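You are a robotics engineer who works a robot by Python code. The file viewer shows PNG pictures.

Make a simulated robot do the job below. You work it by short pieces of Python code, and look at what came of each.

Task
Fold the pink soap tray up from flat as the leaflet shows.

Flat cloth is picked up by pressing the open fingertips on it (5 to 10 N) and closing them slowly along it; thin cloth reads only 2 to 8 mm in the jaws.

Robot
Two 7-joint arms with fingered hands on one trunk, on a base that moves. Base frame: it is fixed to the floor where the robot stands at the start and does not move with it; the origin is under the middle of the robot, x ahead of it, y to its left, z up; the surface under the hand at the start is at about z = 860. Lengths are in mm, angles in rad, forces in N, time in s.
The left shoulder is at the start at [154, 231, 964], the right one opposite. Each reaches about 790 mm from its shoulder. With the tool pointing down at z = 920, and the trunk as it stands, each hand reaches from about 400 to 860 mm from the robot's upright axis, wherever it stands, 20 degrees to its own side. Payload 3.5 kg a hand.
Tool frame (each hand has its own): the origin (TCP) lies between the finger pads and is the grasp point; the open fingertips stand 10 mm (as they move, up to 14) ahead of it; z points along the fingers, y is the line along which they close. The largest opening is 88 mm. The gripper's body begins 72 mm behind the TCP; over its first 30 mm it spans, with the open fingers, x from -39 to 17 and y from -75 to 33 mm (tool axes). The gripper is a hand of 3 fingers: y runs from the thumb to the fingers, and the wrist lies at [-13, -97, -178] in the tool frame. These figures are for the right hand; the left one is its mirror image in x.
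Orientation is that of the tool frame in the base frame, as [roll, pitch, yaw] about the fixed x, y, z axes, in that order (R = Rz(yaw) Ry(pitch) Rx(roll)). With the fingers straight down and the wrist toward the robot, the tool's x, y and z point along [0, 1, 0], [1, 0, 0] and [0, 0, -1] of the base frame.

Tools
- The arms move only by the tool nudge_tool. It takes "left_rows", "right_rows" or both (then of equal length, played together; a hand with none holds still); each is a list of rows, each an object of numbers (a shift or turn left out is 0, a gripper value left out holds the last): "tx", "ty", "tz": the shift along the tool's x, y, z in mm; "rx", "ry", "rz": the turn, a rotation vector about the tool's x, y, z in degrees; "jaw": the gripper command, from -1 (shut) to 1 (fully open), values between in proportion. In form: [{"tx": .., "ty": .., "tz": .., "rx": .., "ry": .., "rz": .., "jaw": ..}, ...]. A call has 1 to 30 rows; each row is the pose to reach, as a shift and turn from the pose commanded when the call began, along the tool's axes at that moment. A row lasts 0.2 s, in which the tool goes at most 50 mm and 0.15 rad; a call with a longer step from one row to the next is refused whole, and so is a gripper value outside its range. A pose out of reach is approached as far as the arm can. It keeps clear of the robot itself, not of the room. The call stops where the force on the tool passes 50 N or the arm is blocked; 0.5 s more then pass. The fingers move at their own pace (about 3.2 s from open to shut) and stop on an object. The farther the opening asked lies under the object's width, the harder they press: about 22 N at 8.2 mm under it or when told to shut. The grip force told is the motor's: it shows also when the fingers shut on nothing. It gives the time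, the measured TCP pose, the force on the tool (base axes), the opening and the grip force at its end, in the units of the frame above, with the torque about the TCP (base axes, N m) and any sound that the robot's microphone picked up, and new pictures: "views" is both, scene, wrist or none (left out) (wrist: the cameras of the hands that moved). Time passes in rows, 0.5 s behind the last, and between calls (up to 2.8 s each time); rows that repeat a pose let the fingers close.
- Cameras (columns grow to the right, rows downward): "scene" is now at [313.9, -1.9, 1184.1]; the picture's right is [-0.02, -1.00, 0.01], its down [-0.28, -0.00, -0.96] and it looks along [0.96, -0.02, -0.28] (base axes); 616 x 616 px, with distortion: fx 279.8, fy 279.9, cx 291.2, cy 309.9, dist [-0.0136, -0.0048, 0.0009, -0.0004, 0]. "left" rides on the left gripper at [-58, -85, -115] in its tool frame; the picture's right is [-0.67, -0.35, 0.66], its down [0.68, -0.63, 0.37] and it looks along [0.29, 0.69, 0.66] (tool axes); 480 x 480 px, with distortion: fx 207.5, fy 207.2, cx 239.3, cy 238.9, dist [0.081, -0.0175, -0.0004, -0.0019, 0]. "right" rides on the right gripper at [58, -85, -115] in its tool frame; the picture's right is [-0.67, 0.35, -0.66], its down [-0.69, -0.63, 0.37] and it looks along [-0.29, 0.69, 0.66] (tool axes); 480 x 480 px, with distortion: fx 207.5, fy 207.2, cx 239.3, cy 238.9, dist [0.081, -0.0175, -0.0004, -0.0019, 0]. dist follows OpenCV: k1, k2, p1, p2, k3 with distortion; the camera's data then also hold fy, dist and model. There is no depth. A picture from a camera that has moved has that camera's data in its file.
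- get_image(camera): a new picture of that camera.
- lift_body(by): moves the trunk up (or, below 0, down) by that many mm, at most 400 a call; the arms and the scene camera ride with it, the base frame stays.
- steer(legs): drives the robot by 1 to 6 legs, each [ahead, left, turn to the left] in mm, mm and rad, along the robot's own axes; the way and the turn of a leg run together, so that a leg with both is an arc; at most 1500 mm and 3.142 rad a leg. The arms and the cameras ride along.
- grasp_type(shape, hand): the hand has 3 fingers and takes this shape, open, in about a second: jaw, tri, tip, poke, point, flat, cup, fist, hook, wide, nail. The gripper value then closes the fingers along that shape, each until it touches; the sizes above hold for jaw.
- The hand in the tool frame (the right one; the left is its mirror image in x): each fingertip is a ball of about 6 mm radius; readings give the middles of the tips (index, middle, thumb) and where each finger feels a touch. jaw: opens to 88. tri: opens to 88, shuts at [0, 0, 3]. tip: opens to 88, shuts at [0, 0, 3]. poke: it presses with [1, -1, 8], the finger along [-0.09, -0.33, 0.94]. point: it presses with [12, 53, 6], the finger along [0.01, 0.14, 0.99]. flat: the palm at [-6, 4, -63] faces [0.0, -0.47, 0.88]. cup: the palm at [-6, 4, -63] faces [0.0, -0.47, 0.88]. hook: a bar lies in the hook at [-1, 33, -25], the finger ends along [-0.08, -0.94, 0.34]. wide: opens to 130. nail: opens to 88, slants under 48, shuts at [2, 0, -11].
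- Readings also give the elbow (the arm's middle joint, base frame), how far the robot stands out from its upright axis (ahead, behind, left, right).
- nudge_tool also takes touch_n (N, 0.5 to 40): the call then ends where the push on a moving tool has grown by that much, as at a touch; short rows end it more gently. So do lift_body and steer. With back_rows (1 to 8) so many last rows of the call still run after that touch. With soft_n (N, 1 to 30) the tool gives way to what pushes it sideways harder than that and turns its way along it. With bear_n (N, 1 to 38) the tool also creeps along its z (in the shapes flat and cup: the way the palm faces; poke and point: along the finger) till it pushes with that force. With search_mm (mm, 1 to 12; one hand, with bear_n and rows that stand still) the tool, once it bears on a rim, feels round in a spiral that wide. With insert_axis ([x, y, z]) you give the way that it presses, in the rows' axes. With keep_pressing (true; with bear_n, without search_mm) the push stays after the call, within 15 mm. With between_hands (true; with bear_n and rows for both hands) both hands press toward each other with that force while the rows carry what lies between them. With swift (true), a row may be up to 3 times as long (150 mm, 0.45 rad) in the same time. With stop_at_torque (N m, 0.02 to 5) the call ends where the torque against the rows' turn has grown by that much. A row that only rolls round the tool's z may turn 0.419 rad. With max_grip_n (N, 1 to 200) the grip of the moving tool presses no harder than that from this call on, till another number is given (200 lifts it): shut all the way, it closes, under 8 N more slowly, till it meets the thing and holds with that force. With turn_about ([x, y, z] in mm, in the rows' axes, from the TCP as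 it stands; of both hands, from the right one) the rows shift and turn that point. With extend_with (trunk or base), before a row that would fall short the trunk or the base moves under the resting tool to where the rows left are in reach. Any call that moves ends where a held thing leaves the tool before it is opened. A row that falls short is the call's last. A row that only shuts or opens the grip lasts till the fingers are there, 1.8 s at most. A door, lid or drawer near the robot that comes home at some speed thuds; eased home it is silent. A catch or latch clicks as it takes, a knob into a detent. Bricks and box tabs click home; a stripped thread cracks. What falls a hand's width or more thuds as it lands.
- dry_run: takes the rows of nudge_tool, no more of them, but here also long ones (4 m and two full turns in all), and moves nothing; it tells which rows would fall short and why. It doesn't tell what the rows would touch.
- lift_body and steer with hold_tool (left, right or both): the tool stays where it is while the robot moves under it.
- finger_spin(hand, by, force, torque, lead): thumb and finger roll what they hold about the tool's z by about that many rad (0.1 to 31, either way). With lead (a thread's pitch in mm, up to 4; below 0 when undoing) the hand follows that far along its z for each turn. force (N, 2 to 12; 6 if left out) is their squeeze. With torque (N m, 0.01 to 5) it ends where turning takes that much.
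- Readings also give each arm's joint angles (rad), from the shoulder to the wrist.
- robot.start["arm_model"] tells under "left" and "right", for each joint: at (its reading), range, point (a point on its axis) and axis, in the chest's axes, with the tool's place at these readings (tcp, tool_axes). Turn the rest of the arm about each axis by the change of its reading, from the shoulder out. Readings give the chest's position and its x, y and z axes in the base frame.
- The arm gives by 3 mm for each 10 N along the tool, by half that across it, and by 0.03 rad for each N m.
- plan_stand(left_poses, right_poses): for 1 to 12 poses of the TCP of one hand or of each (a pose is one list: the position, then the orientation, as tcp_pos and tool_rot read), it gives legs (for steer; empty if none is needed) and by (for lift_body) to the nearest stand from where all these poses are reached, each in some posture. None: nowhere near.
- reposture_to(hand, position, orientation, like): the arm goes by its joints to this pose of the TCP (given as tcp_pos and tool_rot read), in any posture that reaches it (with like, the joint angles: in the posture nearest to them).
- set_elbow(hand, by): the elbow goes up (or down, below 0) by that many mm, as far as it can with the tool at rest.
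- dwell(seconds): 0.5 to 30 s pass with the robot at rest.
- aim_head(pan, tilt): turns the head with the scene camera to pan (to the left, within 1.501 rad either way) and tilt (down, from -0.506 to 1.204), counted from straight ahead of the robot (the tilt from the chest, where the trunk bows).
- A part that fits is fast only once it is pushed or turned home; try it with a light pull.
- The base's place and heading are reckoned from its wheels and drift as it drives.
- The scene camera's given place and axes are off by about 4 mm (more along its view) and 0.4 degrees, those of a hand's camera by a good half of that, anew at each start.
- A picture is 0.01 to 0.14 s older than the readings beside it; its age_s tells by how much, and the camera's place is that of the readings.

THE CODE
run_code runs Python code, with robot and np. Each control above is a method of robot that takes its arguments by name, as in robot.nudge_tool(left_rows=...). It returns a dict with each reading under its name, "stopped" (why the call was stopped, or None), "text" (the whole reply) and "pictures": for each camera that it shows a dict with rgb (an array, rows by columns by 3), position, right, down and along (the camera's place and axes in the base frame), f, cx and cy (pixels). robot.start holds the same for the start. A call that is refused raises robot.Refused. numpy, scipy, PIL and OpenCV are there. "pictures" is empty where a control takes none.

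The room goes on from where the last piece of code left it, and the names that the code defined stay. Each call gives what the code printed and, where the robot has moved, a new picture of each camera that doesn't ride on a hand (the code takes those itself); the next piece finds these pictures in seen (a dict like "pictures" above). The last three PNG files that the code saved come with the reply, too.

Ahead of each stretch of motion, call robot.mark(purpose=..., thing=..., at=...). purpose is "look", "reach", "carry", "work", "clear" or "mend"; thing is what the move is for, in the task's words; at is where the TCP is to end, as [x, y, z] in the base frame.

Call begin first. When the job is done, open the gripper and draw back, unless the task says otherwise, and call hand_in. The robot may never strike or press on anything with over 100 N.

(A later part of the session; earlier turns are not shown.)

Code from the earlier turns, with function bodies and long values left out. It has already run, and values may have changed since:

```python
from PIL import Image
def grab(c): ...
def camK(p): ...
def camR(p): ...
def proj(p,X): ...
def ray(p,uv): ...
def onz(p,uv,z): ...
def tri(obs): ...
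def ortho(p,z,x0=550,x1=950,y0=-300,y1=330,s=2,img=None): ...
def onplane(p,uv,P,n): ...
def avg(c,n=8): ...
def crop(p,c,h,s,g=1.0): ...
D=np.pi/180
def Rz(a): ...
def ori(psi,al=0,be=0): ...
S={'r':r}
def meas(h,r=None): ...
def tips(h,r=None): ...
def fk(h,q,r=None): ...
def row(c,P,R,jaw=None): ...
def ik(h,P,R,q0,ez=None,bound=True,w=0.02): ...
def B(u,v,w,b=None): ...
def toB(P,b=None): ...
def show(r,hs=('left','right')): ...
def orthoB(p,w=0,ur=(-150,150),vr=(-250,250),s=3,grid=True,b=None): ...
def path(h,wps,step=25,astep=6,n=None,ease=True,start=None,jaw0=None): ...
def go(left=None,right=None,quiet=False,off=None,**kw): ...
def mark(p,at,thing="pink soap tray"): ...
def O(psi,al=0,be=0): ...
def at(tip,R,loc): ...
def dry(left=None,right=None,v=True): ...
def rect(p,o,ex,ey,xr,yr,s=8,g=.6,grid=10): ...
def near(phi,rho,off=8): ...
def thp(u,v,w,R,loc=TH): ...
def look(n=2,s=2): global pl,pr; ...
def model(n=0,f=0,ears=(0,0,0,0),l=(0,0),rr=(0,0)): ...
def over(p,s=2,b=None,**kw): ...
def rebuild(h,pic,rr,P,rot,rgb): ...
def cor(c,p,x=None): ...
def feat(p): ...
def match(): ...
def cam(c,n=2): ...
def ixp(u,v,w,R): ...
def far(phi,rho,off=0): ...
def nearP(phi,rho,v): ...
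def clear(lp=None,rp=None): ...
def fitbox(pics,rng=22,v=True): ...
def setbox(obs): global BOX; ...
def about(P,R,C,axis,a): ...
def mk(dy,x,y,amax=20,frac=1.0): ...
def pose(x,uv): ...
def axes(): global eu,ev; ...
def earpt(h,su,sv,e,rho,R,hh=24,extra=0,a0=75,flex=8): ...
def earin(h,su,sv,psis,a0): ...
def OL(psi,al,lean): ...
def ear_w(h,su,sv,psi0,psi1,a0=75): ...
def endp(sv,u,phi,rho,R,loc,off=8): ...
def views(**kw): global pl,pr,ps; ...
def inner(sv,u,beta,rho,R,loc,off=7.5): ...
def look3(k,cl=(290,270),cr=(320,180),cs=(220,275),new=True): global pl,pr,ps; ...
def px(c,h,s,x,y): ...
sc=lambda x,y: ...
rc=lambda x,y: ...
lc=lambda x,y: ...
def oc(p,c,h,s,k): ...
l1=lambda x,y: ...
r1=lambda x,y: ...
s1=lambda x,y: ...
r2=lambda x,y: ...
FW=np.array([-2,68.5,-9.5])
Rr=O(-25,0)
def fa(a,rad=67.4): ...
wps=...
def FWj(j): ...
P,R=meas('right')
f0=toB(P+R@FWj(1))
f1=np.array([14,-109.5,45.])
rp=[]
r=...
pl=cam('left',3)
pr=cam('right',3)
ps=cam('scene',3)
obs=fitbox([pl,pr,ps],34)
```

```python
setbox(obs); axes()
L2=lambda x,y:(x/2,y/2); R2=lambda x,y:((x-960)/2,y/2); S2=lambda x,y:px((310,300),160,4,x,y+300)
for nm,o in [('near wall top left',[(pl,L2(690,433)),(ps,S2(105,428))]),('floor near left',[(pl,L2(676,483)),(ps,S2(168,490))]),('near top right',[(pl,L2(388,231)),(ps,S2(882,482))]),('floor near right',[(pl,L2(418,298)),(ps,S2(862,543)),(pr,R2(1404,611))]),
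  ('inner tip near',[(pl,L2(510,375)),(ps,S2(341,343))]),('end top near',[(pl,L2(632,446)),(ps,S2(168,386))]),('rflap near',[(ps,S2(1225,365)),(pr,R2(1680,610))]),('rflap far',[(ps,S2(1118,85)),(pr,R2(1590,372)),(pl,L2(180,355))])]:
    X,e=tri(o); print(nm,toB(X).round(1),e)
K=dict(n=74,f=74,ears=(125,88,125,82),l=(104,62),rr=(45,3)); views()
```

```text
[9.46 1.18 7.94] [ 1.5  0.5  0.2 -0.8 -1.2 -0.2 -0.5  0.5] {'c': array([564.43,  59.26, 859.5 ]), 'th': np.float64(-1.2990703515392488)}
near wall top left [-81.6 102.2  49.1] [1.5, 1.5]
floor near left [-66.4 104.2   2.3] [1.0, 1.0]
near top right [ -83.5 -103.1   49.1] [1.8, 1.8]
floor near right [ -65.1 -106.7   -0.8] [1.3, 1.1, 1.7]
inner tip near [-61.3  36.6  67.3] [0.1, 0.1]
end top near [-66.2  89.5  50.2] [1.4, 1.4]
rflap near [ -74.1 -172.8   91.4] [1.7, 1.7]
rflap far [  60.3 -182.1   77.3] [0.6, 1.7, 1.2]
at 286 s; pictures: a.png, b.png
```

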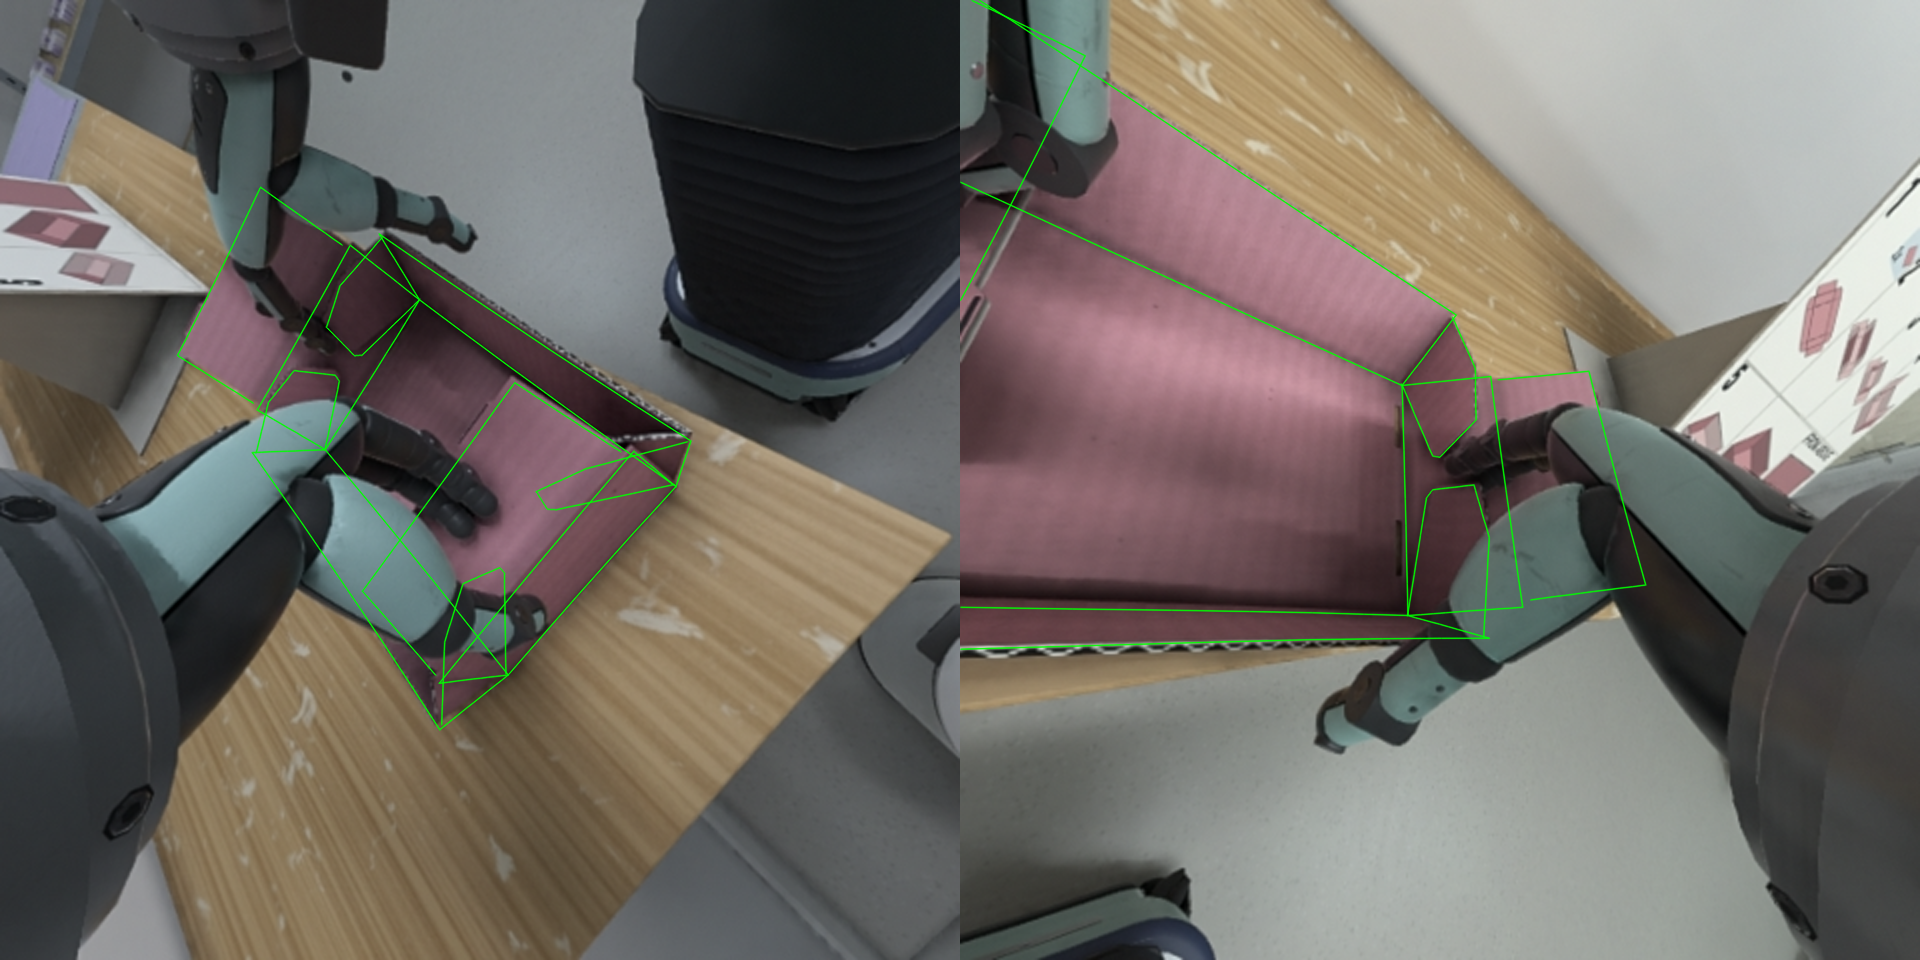

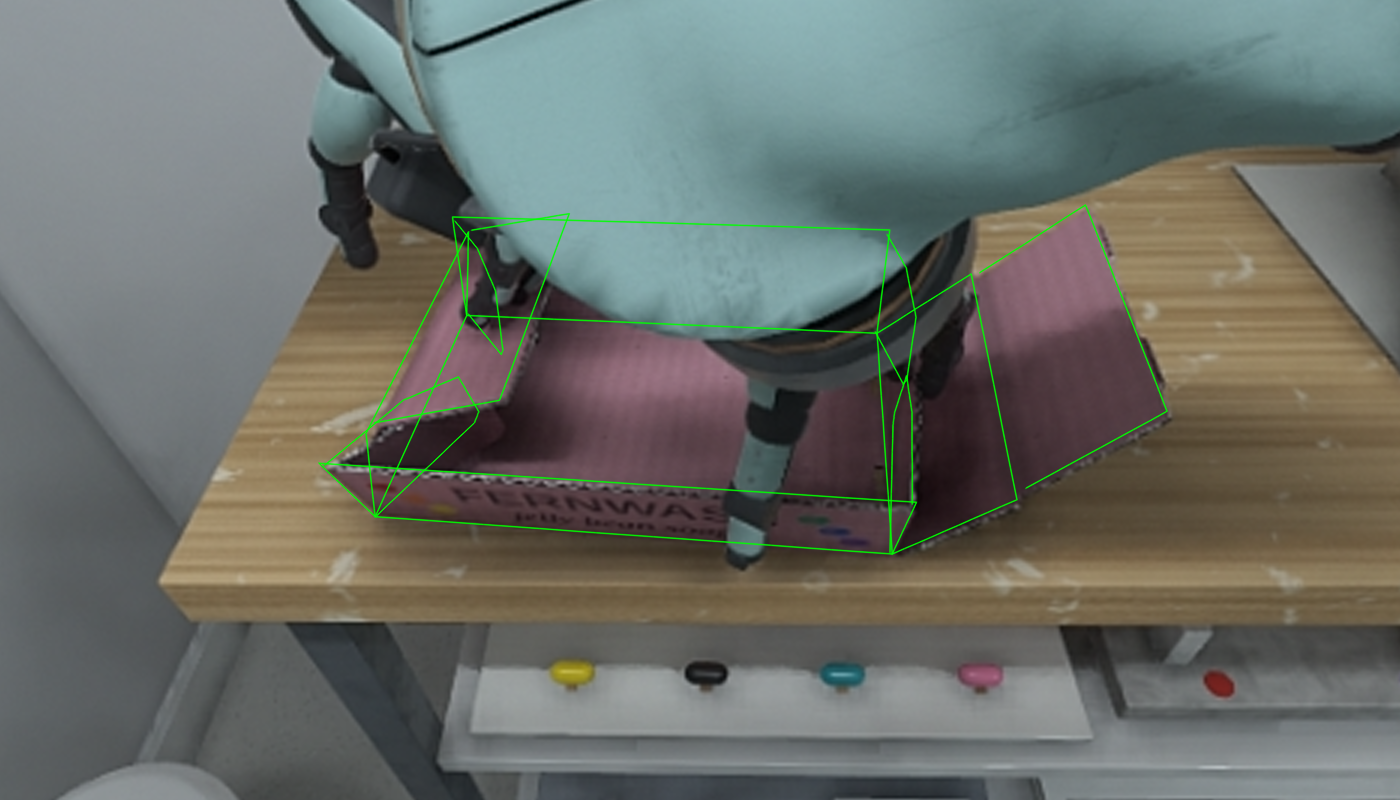

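```python
show(S['r'])
j=0.70
P,R=meas('right')
rp=path('right',[(P+[0,0,20],R,0.5),thp(42,-108,70,O(-13,3),FWj(j))+(j,)],step=10,astep=5)
rp=[(x[0],x[1],(0.48 if i<2 else j)) for i,x in enumerate(rp)]
print(len(rp),clear(rp=rp))
if dry(right=rp):
    mark('mend',rp[-1][0]); r=go(right=rp)
    K=dict(n=73,f=74,ears=(133,88,133,82),l=(107,60),rr=(45,3)); views()
    Image.fromarray(np.hstack([crop(pl,(175,160),70,7,.7),crop(pr,(250,240),70,7,.7)])).save('c.png')
```

```text
t 285.7 stopped: None
left P [563.5 143.  940.5] box [-2.8 83.7 81. ] rot [-2.791, 0.001, -0.166] F [1.1, -0.2, 1.2] T [-0.06, -0.01, 0.01] w 37.1 g 0.2
   tips [[-5.0, 25.7, 4.1], [8.8, 25.0, 2.8], [0.1, -26.4, 2.9]] box [[-11.0, 61.9, 68.3], [2.7, 60.2, 69.8], [1.0, 109.2, 87.3]]
   q [1.946, 1.004, -0.848, 1.536, 2.724, -2.285, 0.192] elbow [416.9, 371.4, 1011.0]
right P [508.7 -19.1 905.8] box [-53.9 -79.6  46.3] rot [-3.112, 0.0, 0.975] F [0.5, 0.6, 0.2] T [-0.01, 0.03, 0.02] w 95.9 g 0.1
   tips [[4.9, 53.2, -0.1], [-9.0, 53.8, 1.6], [-0.2, -54.4, -1.1]] box [[-6.6, -104.3, 44.8], [-13.7, -116.3, 43.1], [-99.7, -50.3, 49.0]]
   q [2.609, 0.752, -1.653, 1.913, 2.354, -2.039, 2.887] elbow [390.2, -258.0, 1154.3]
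   left_mean force : [0.46, 0.37, 1.11]
   left_touch : [None, [10.3, 40.1, -0.6], None]
   right_mean force : [0.28, -0.18, 0.18]
8 [46. 48. 50. 55. 58. 60. 61. 61.]
every row is in reach
right fingertips at the last pose, as now bent (base frame): [[599.0, -42.0, 927.0], [596.0, -55.0, 926.0], [494.0, -20.0, 934.0]]
t 287.7 stopped: None
right P [546.  -34.1 929. ] box [-16.3 -93.7  69.5] rot [-3.09, 0.002, 1.312] F [0.4, 0.2, -0.2] T [-0.01, 0.03, 0.02] w 111.2 g 0.1
   tips [[5.0, 60.1, -4.9], [-8.8, 60.5, -3.8], [-0.4, -61.7, -5.0]] box [[43.5, -103.0, 71.3], [40.6, -116.5, 70.2], [-76.1, -79.8, 77.7]]
   q [2.412, 0.892, -1.426, 1.883, 2.161, -2.025, 2.421] elbow [404.4, -307.3, 1112.4]
   left_touch : [None, [10.1, 40.8, -0.6], None]
   right joints allow a turn about the tool's z of : [0.873, -2.269]
at 288 s; pictures: scene, a.png, b.png, c.png
```

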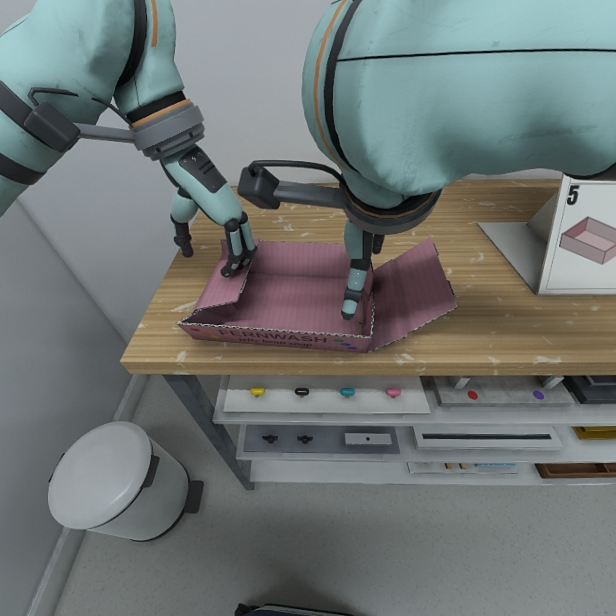

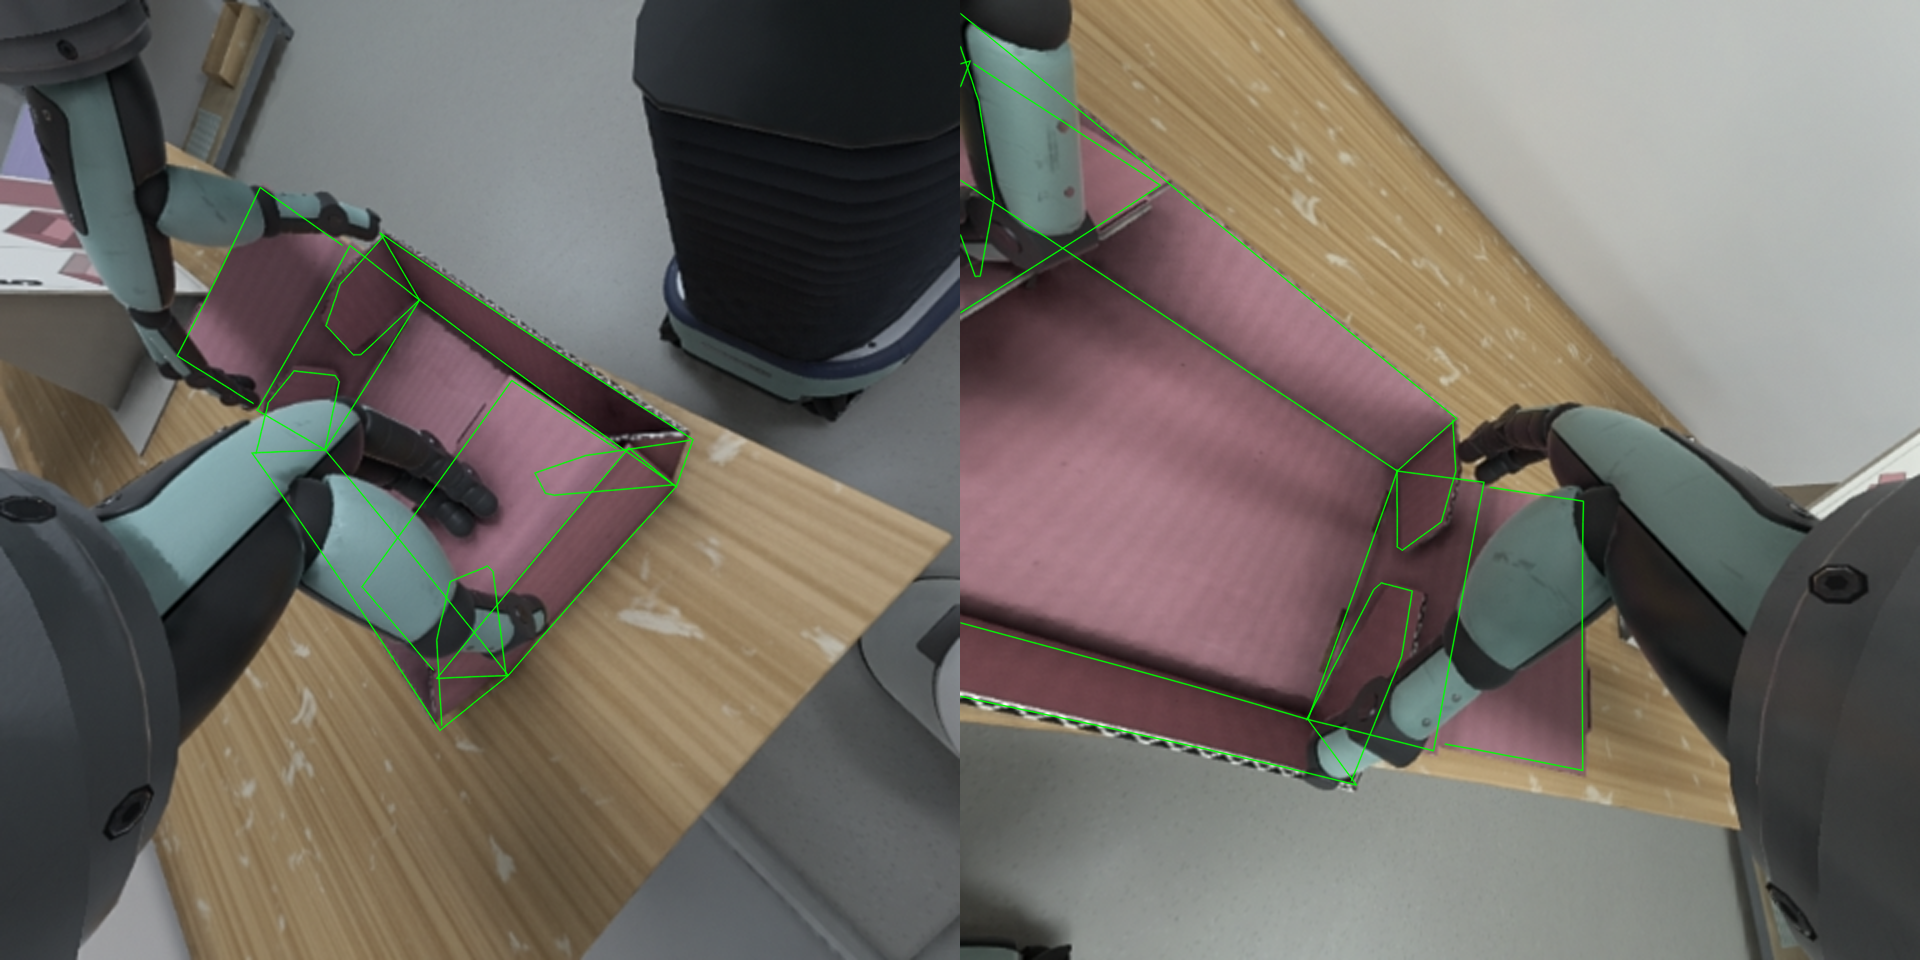

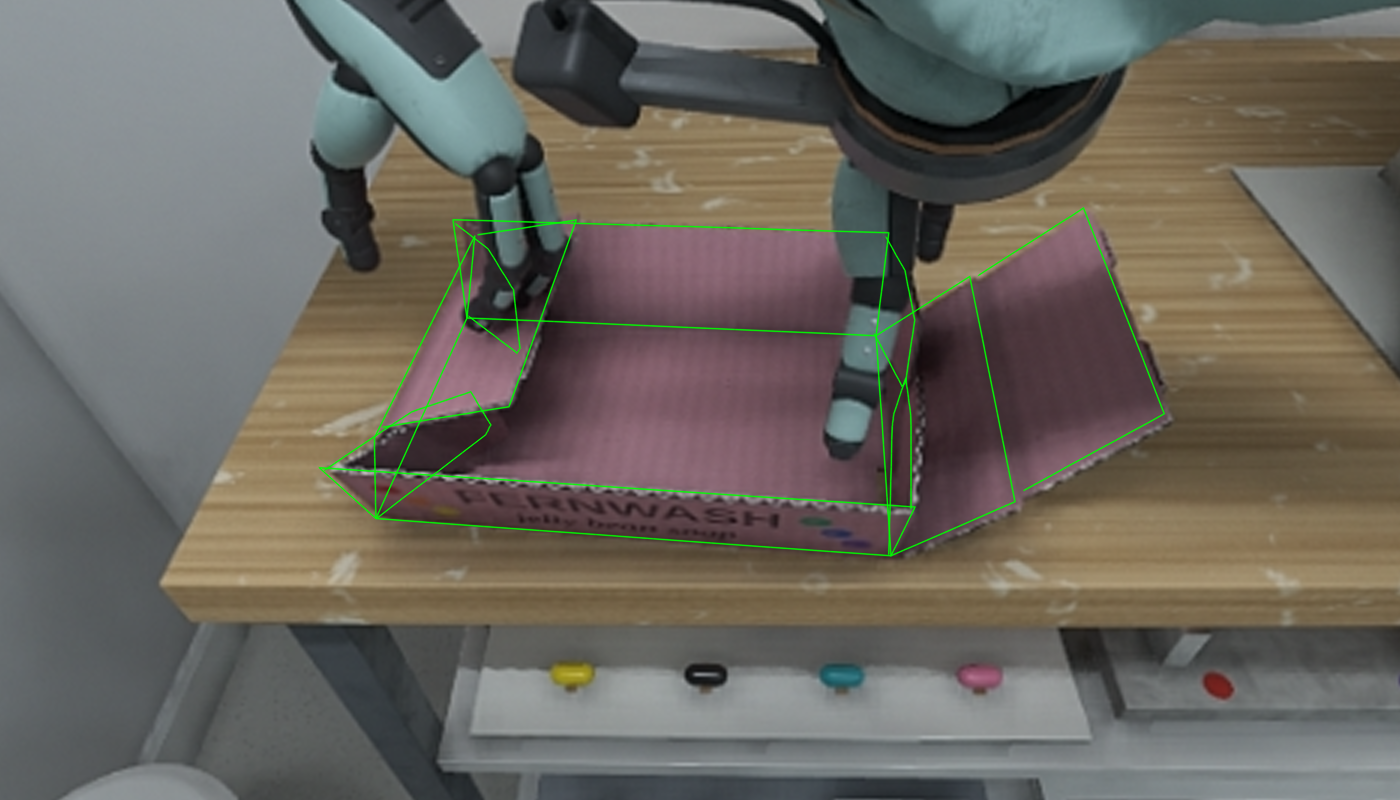

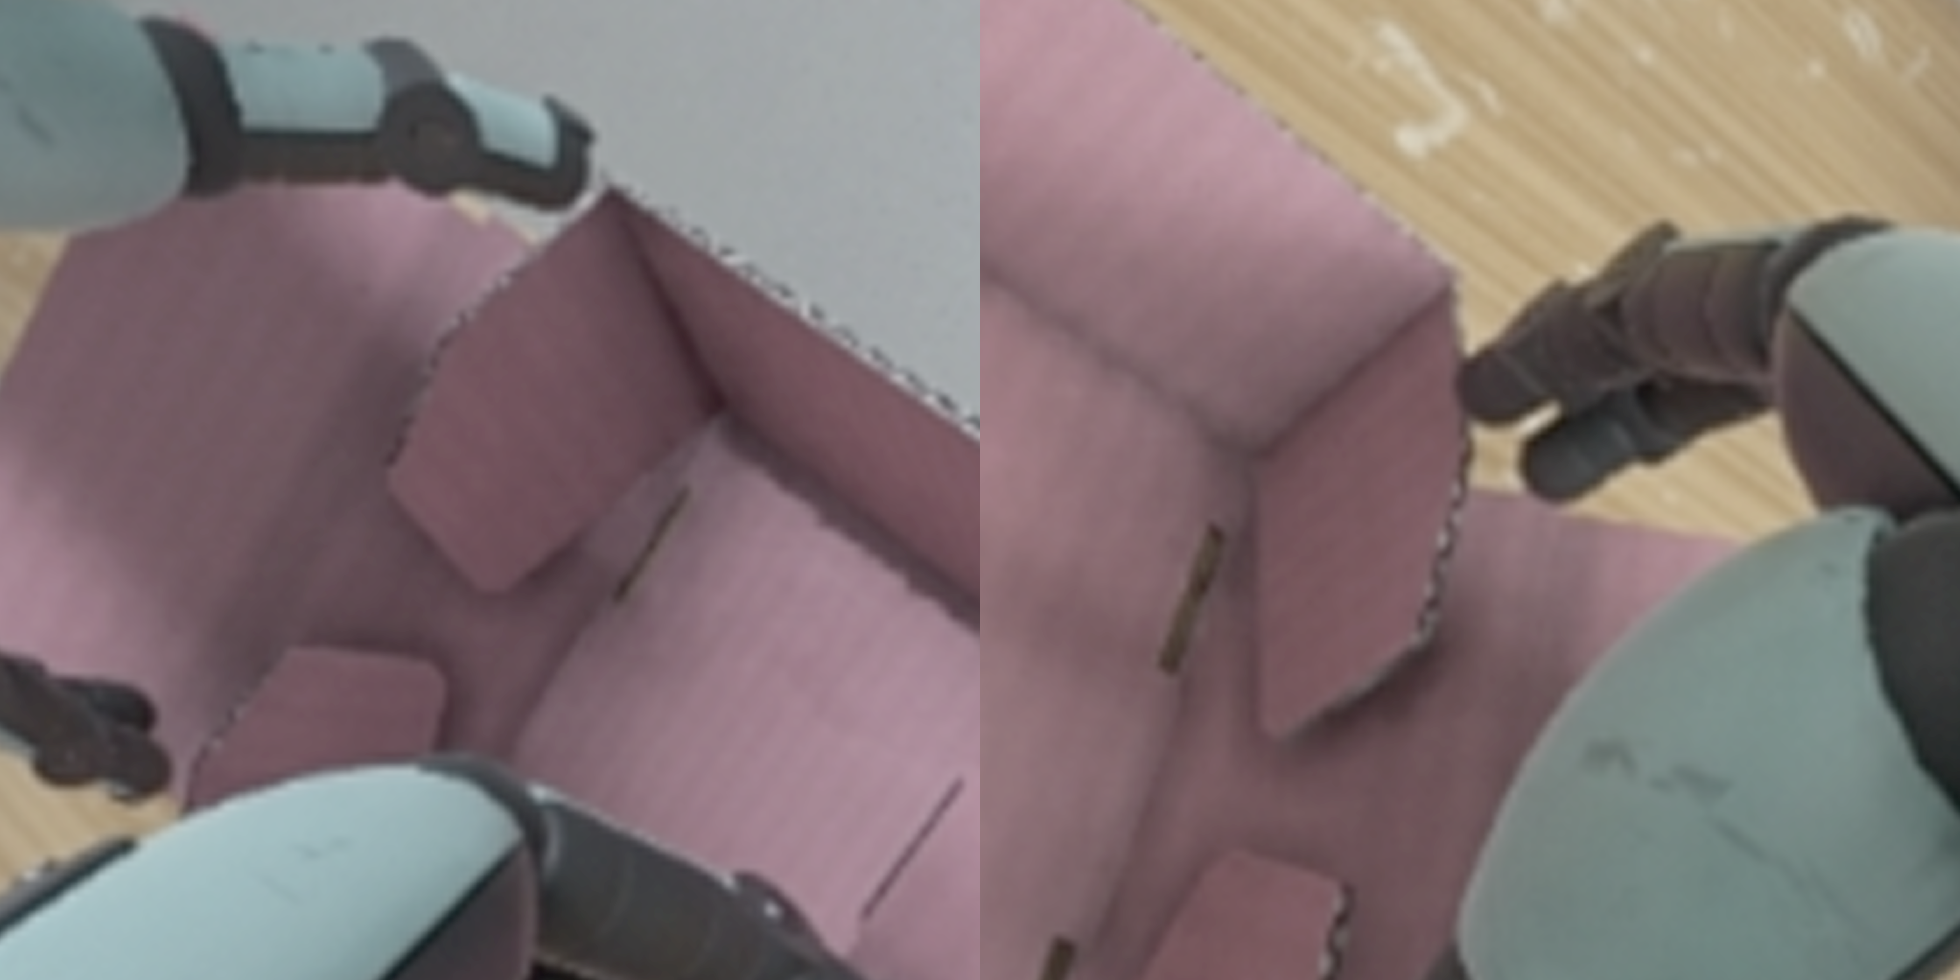

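```python
l1=lambda x,y:px((175,160),70,7,x,y); r1=lambda x,y:px((250,240),70,7,x-980,y); sb=lambda x,y:((x+200)/3-.5,(y+500)/3-.5)
P,R=meas('right')
for nm,o in [('index',[(pl,l1(138,762)),(pr,r1(1492,388))]),('middle',[(pl,l1(130,708)),(pr,r1(1554,466)),(ps,sb(930,247))]),
 ('eartip',[(pl,l1(287,645)),(pr,r1(1428,635)),(ps,sb(919,322))]),('earcorner',[(pl,l1(195,760)),(pr,r1(1468,450))]),('earbot',[(pl,l1(438,668)),(pr,r1(1275,738))]),
 ('nearcorner',[(pl,l1(612,180)),(ps,sb(914,510)),(pr,R2(1354,790))]),('thumb',[(pl,l1(540,165)),(ps,sb(843,435)),(pr,R2(1335,755))])]:
    X,e=tri(o); print(nm,toB(X).round(1),((X-P)@R).round(1),e)
```

```text
index [  41.8 -101.5   72.4] [ 6.1 58.1 -5.9] [0.7, 0.7]
middle [  39.3 -116.3   70.1] [-8.9 59.2 -3.7] [1.9, 0.9, 1.2]
eartip [  16.7 -114.4   51.5] [-12.3  37.8  16.1] [1.1, 2.2, 1.1]
earcorner [  41.5 -108.4   59.9] [-0.8 60.   6.5] [1.2, 1.2]
earbot [   8.9 -113.9   22.3] [-13.6  31.6  45.7] [1.1, 1.1]
nearcorner [ -82.8 -104.9   49.4] [-26.3 -60.9  23.3] [1.6, 0.9, 1.0]
thumb [-76.  -79.4  77.5] [  0.  -61.7  -4.8] [0.7, 0.5, 1.1]
at 288 s; pictures: none, as the robot has not moved
```

```python
FW=np.array([-2,60.5,-4.3]); TW=np.array([-0.2,-61.7,-5])
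wps=[thp(42,-111,65,O(-13,4),FW),thp(41.5,-111,60,O(-13,4),FW),thp(34,-107.5,55.5,O(-13,4.5),FW),thp(27,-104,49.5,O(-13,4),FW),
     thp(27,-104,49.3,O(-15,0.5),FW),thp(27,-104,49.3,O(-21,0),FW),thp(27,-104,49.3,O(-28,0),FW)]
rp=path('right',wps,step=5,astep=2.5)
print(len(rp),clear(rp=rp)); print([toB(x[0]+x[1]@TW).round(0).tolist() for x in rp])
if dry(right=rp):
    mark('work',rp[-1][0]); r=go(right=rp,touch_n=9)
    K=dict(n=85,f=87,ears=(133,88,133,90),l=(107,60),rr=(45,3)); views()
    Image.fromarray(np.hstack([crop(pl,(185,160),70,7,.7),crop(pr,(240,280),98,5,.7)])).save('c.png')
```

```text
16 [60. 59. 57. 57. 58. 59. 60. 59. 58. 54. 48. 42. 37. 32. 29. 26.]
[[-76.0, -81.0, 76.0], [-76.0, -82.0, 74.0], [-77.0, -82.0, 70.0], [-79.0, -81.0, 68.0], [-84.0, -79.0, 66.0], [-88.0, -77.0, 63.0], [-91.0, -75.0, 60.0], [-91.0, -74.0, 56.0], [-91.0, -72.0, 52.0], [-90.0, -68.0, 51.0], [-88.0, -63.0, 50.0], [-86.0, -58.0, 50.0], [-84.0, -54.0, 50.0], [-83.0, -50.0, 50.0], [-81.0, -47.0, 50.0], [-80.0, -45.0, 50.0]]
every row is in reach
right fingertips at the last pose, as now bent (base frame): [[592.0, -38.0, 911.0], [586.0, -50.0, 910.0], [483.0, 17.0, 911.0]]
t 291.4 stopped: None
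right P [537.3 -11.9 905.3] box [-25.5 -71.8  45.8] rot [-3.138, -0.002, 1.069] F [-1.3, 0.0, -0.1] T [0.0, -0.03, 0.03] w 112.1 g 0.1
   tips [[5.0, 60.1, -4.9], [-8.8, 60.5, -3.8], [0.9, -62.1, -4.7]] box [[30.1, -95.0, 50.5], [24.1, -107.5, 49.4], [-80.2, -42.3, 50.7]]
   q [2.524, 0.745, -1.6, 1.847, 2.234, -2.044, 2.754] elbow [406.7, -260.1, 1132.9]
   left_touch : [None, [8.9, 40.1, -1.5], None]
   right_touch : [[0.3, 63.8, -4.0], [-4.8, 59.1, -4.2], [3.6, -56.9, -5.3]]
   right joints allow a turn about the tool's z of : [0.698, -2.793]
at 291 s; pictures: scene, a.png, b.png, c.png
```

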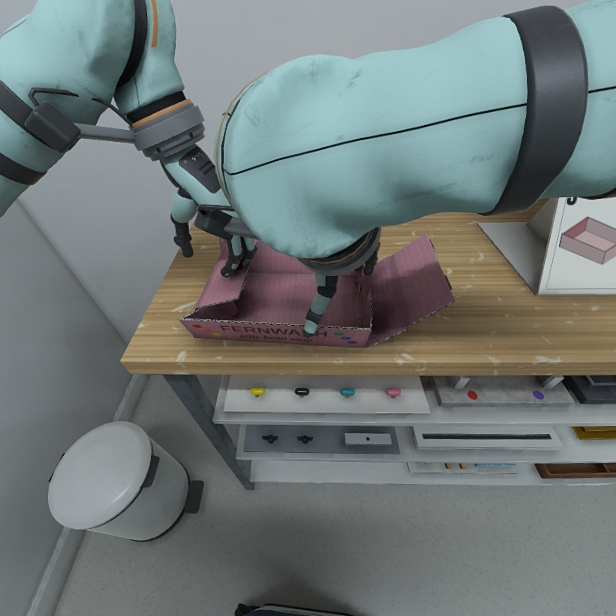

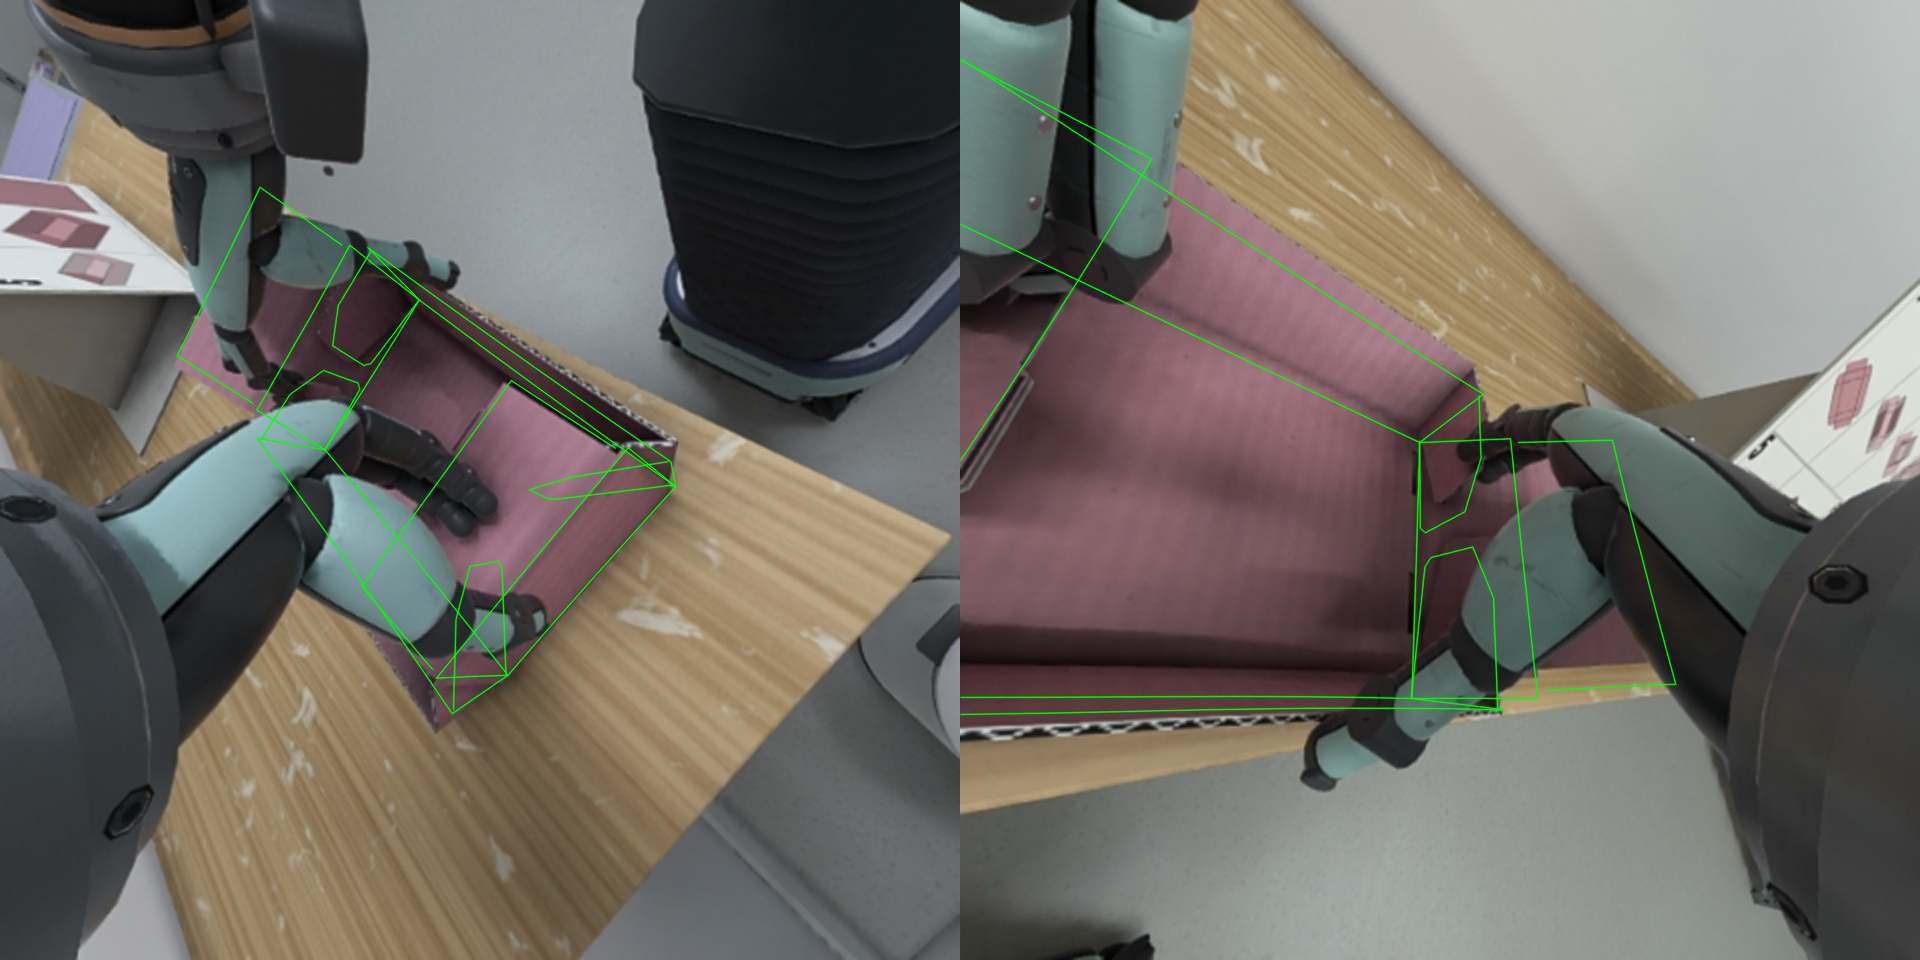

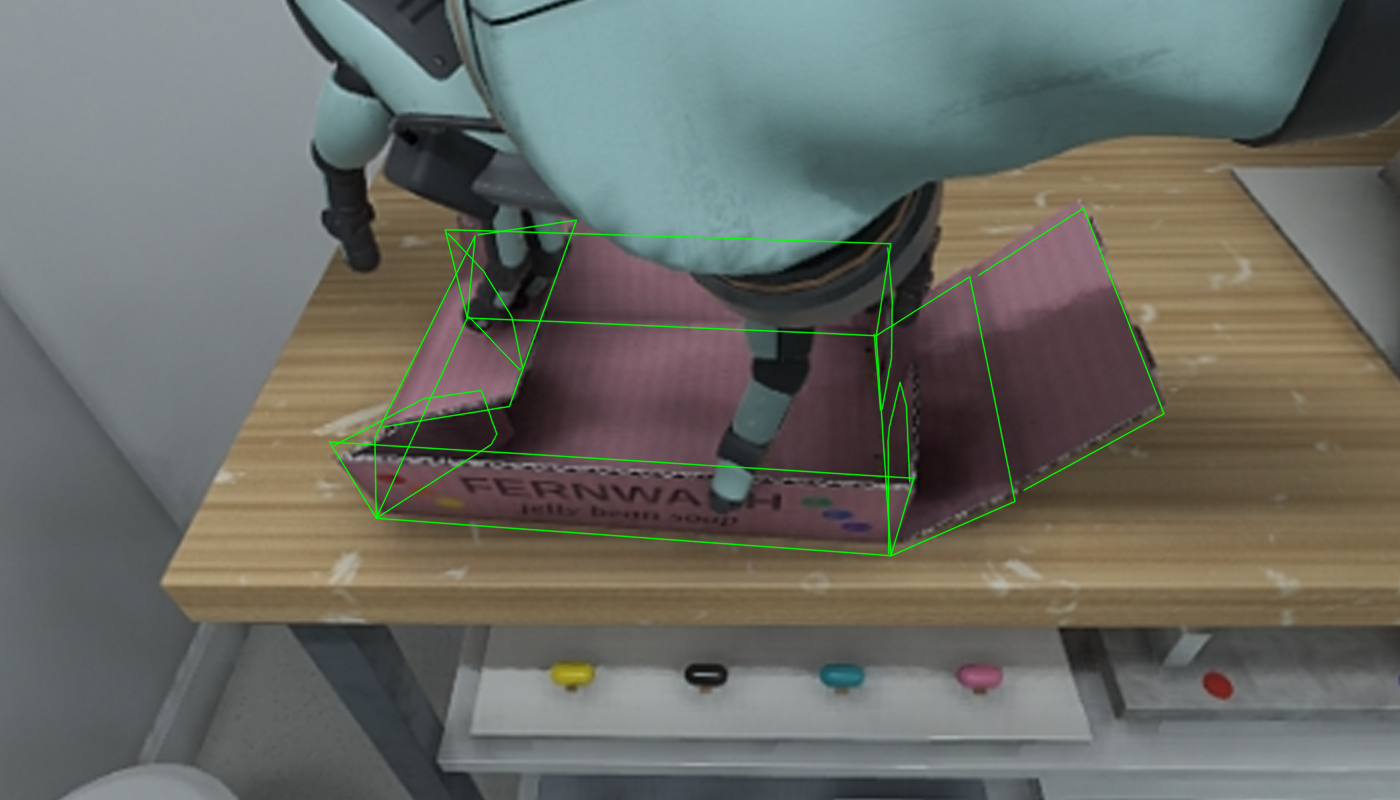

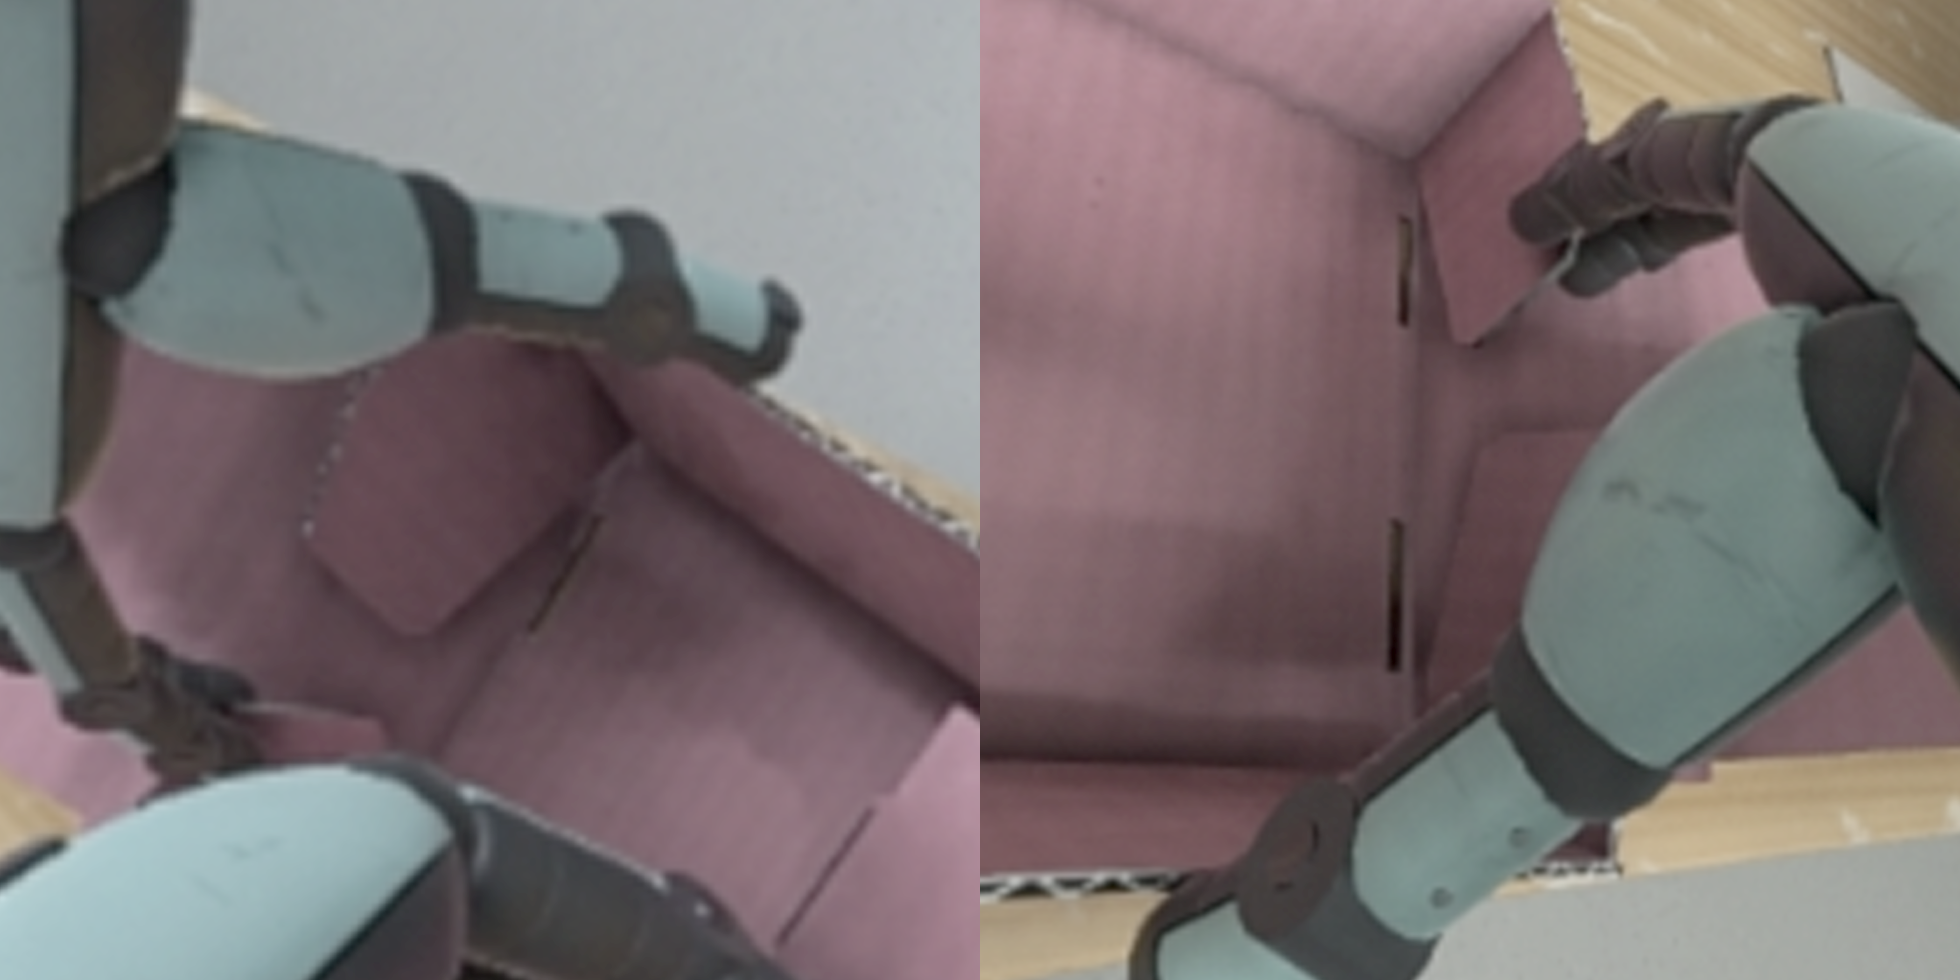

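```python
pl=cam('left',3);pr=cam('right',3);ps=cam('scene',3)
obs=fitbox([pl,pr,ps],16)
X,e=tri([(pl,L2(672,485)),(ps,sb(381,514))]); print(toB(X),e)
o2=np.vstack([obs,[-66.4,104.2,toB(X)[0],toB(X)[1],1]])
setbox(o2); axes()
K=dict(n=77,f=75,ears=(138,86,138,86),l=(108,60),rr=(45,3)); views(); show(S['r'])
```

```text
[[ -35.  -101.4  -28.7 -102.2    0.8]
 [ -35.  -101.4  -22.4 -102.9    0.7]
 [  35.  -101.4   44.  -102.2    0.9]
 [ -35.  -101.4  -26.7 -102.2    0.7]
 [  35.  -101.4   41.3 -101.2    0.9]]
[-64.95 103.65   1.82] [0.8, 0.8]
[ 5.41 -0.29  1.63] [ 2.  -0.4 -4.3  0.3 -0.7  1.6  0.  -0.4  2.   0.6  1.  -1.7] {'c': array([569.84,  58.84, 859.5 ]), 'th': np.float64(0.32673514017709304)}
t 291.4 stopped: None
left P [563.4 142.9 940.5] box [-6.  84.1 81. ] rot [-2.791, 0.001, -0.166] F [-0.2, -0.4, 0.9] T [-0.04, 0.01, -0.04] w 38.0 g 0.1
   tips [[-5.0, 25.7, 4.1], [8.8, 25.0, 2.8], [0.1, -26.4, 2.9]] box [[-14.8, 62.6, 68.3], [-1.1, 60.4, 69.8], [-1.4, 109.5, 87.3]]
   q [1.943, 1.002, -0.848, 1.536, 2.721, -2.283, 0.188] elbow [416.9, 371.4, 1011.0]
right P [537.3 -11.9 905.3] box [-32.9 -70.6  45.8] rot [-3.138, -0.002, 1.069] F [-1.3, 0.0, -0.1] T [0.0, -0.03, 0.03] w 112.1 g 0.1
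   tips [[5.0, 60.1, -4.9], [-8.8, 60.5, -3.8], [0.9, -62.1, -4.7]] box [[22.0, -95.4, 50.5], [15.7, -107.7, 49.4], [-86.8, -39.6, 50.7]]
   q [2.524, 0.745, -1.6, 1.847, 2.234, -2.044, 2.754] elbow [406.7, -260.1, 1132.9]
   left_touch : [None, [8.9, 40.1, -1.5], None]
   right_touch : [[0.3, 63.8, -4.0], [-4.8, 59.1, -4.2], [3.6, -56.9, -5.3]]
   right joints allow a turn about the tool's z of : [0.698, -2.793]
at 291 s; pictures: a.png, b.png
```

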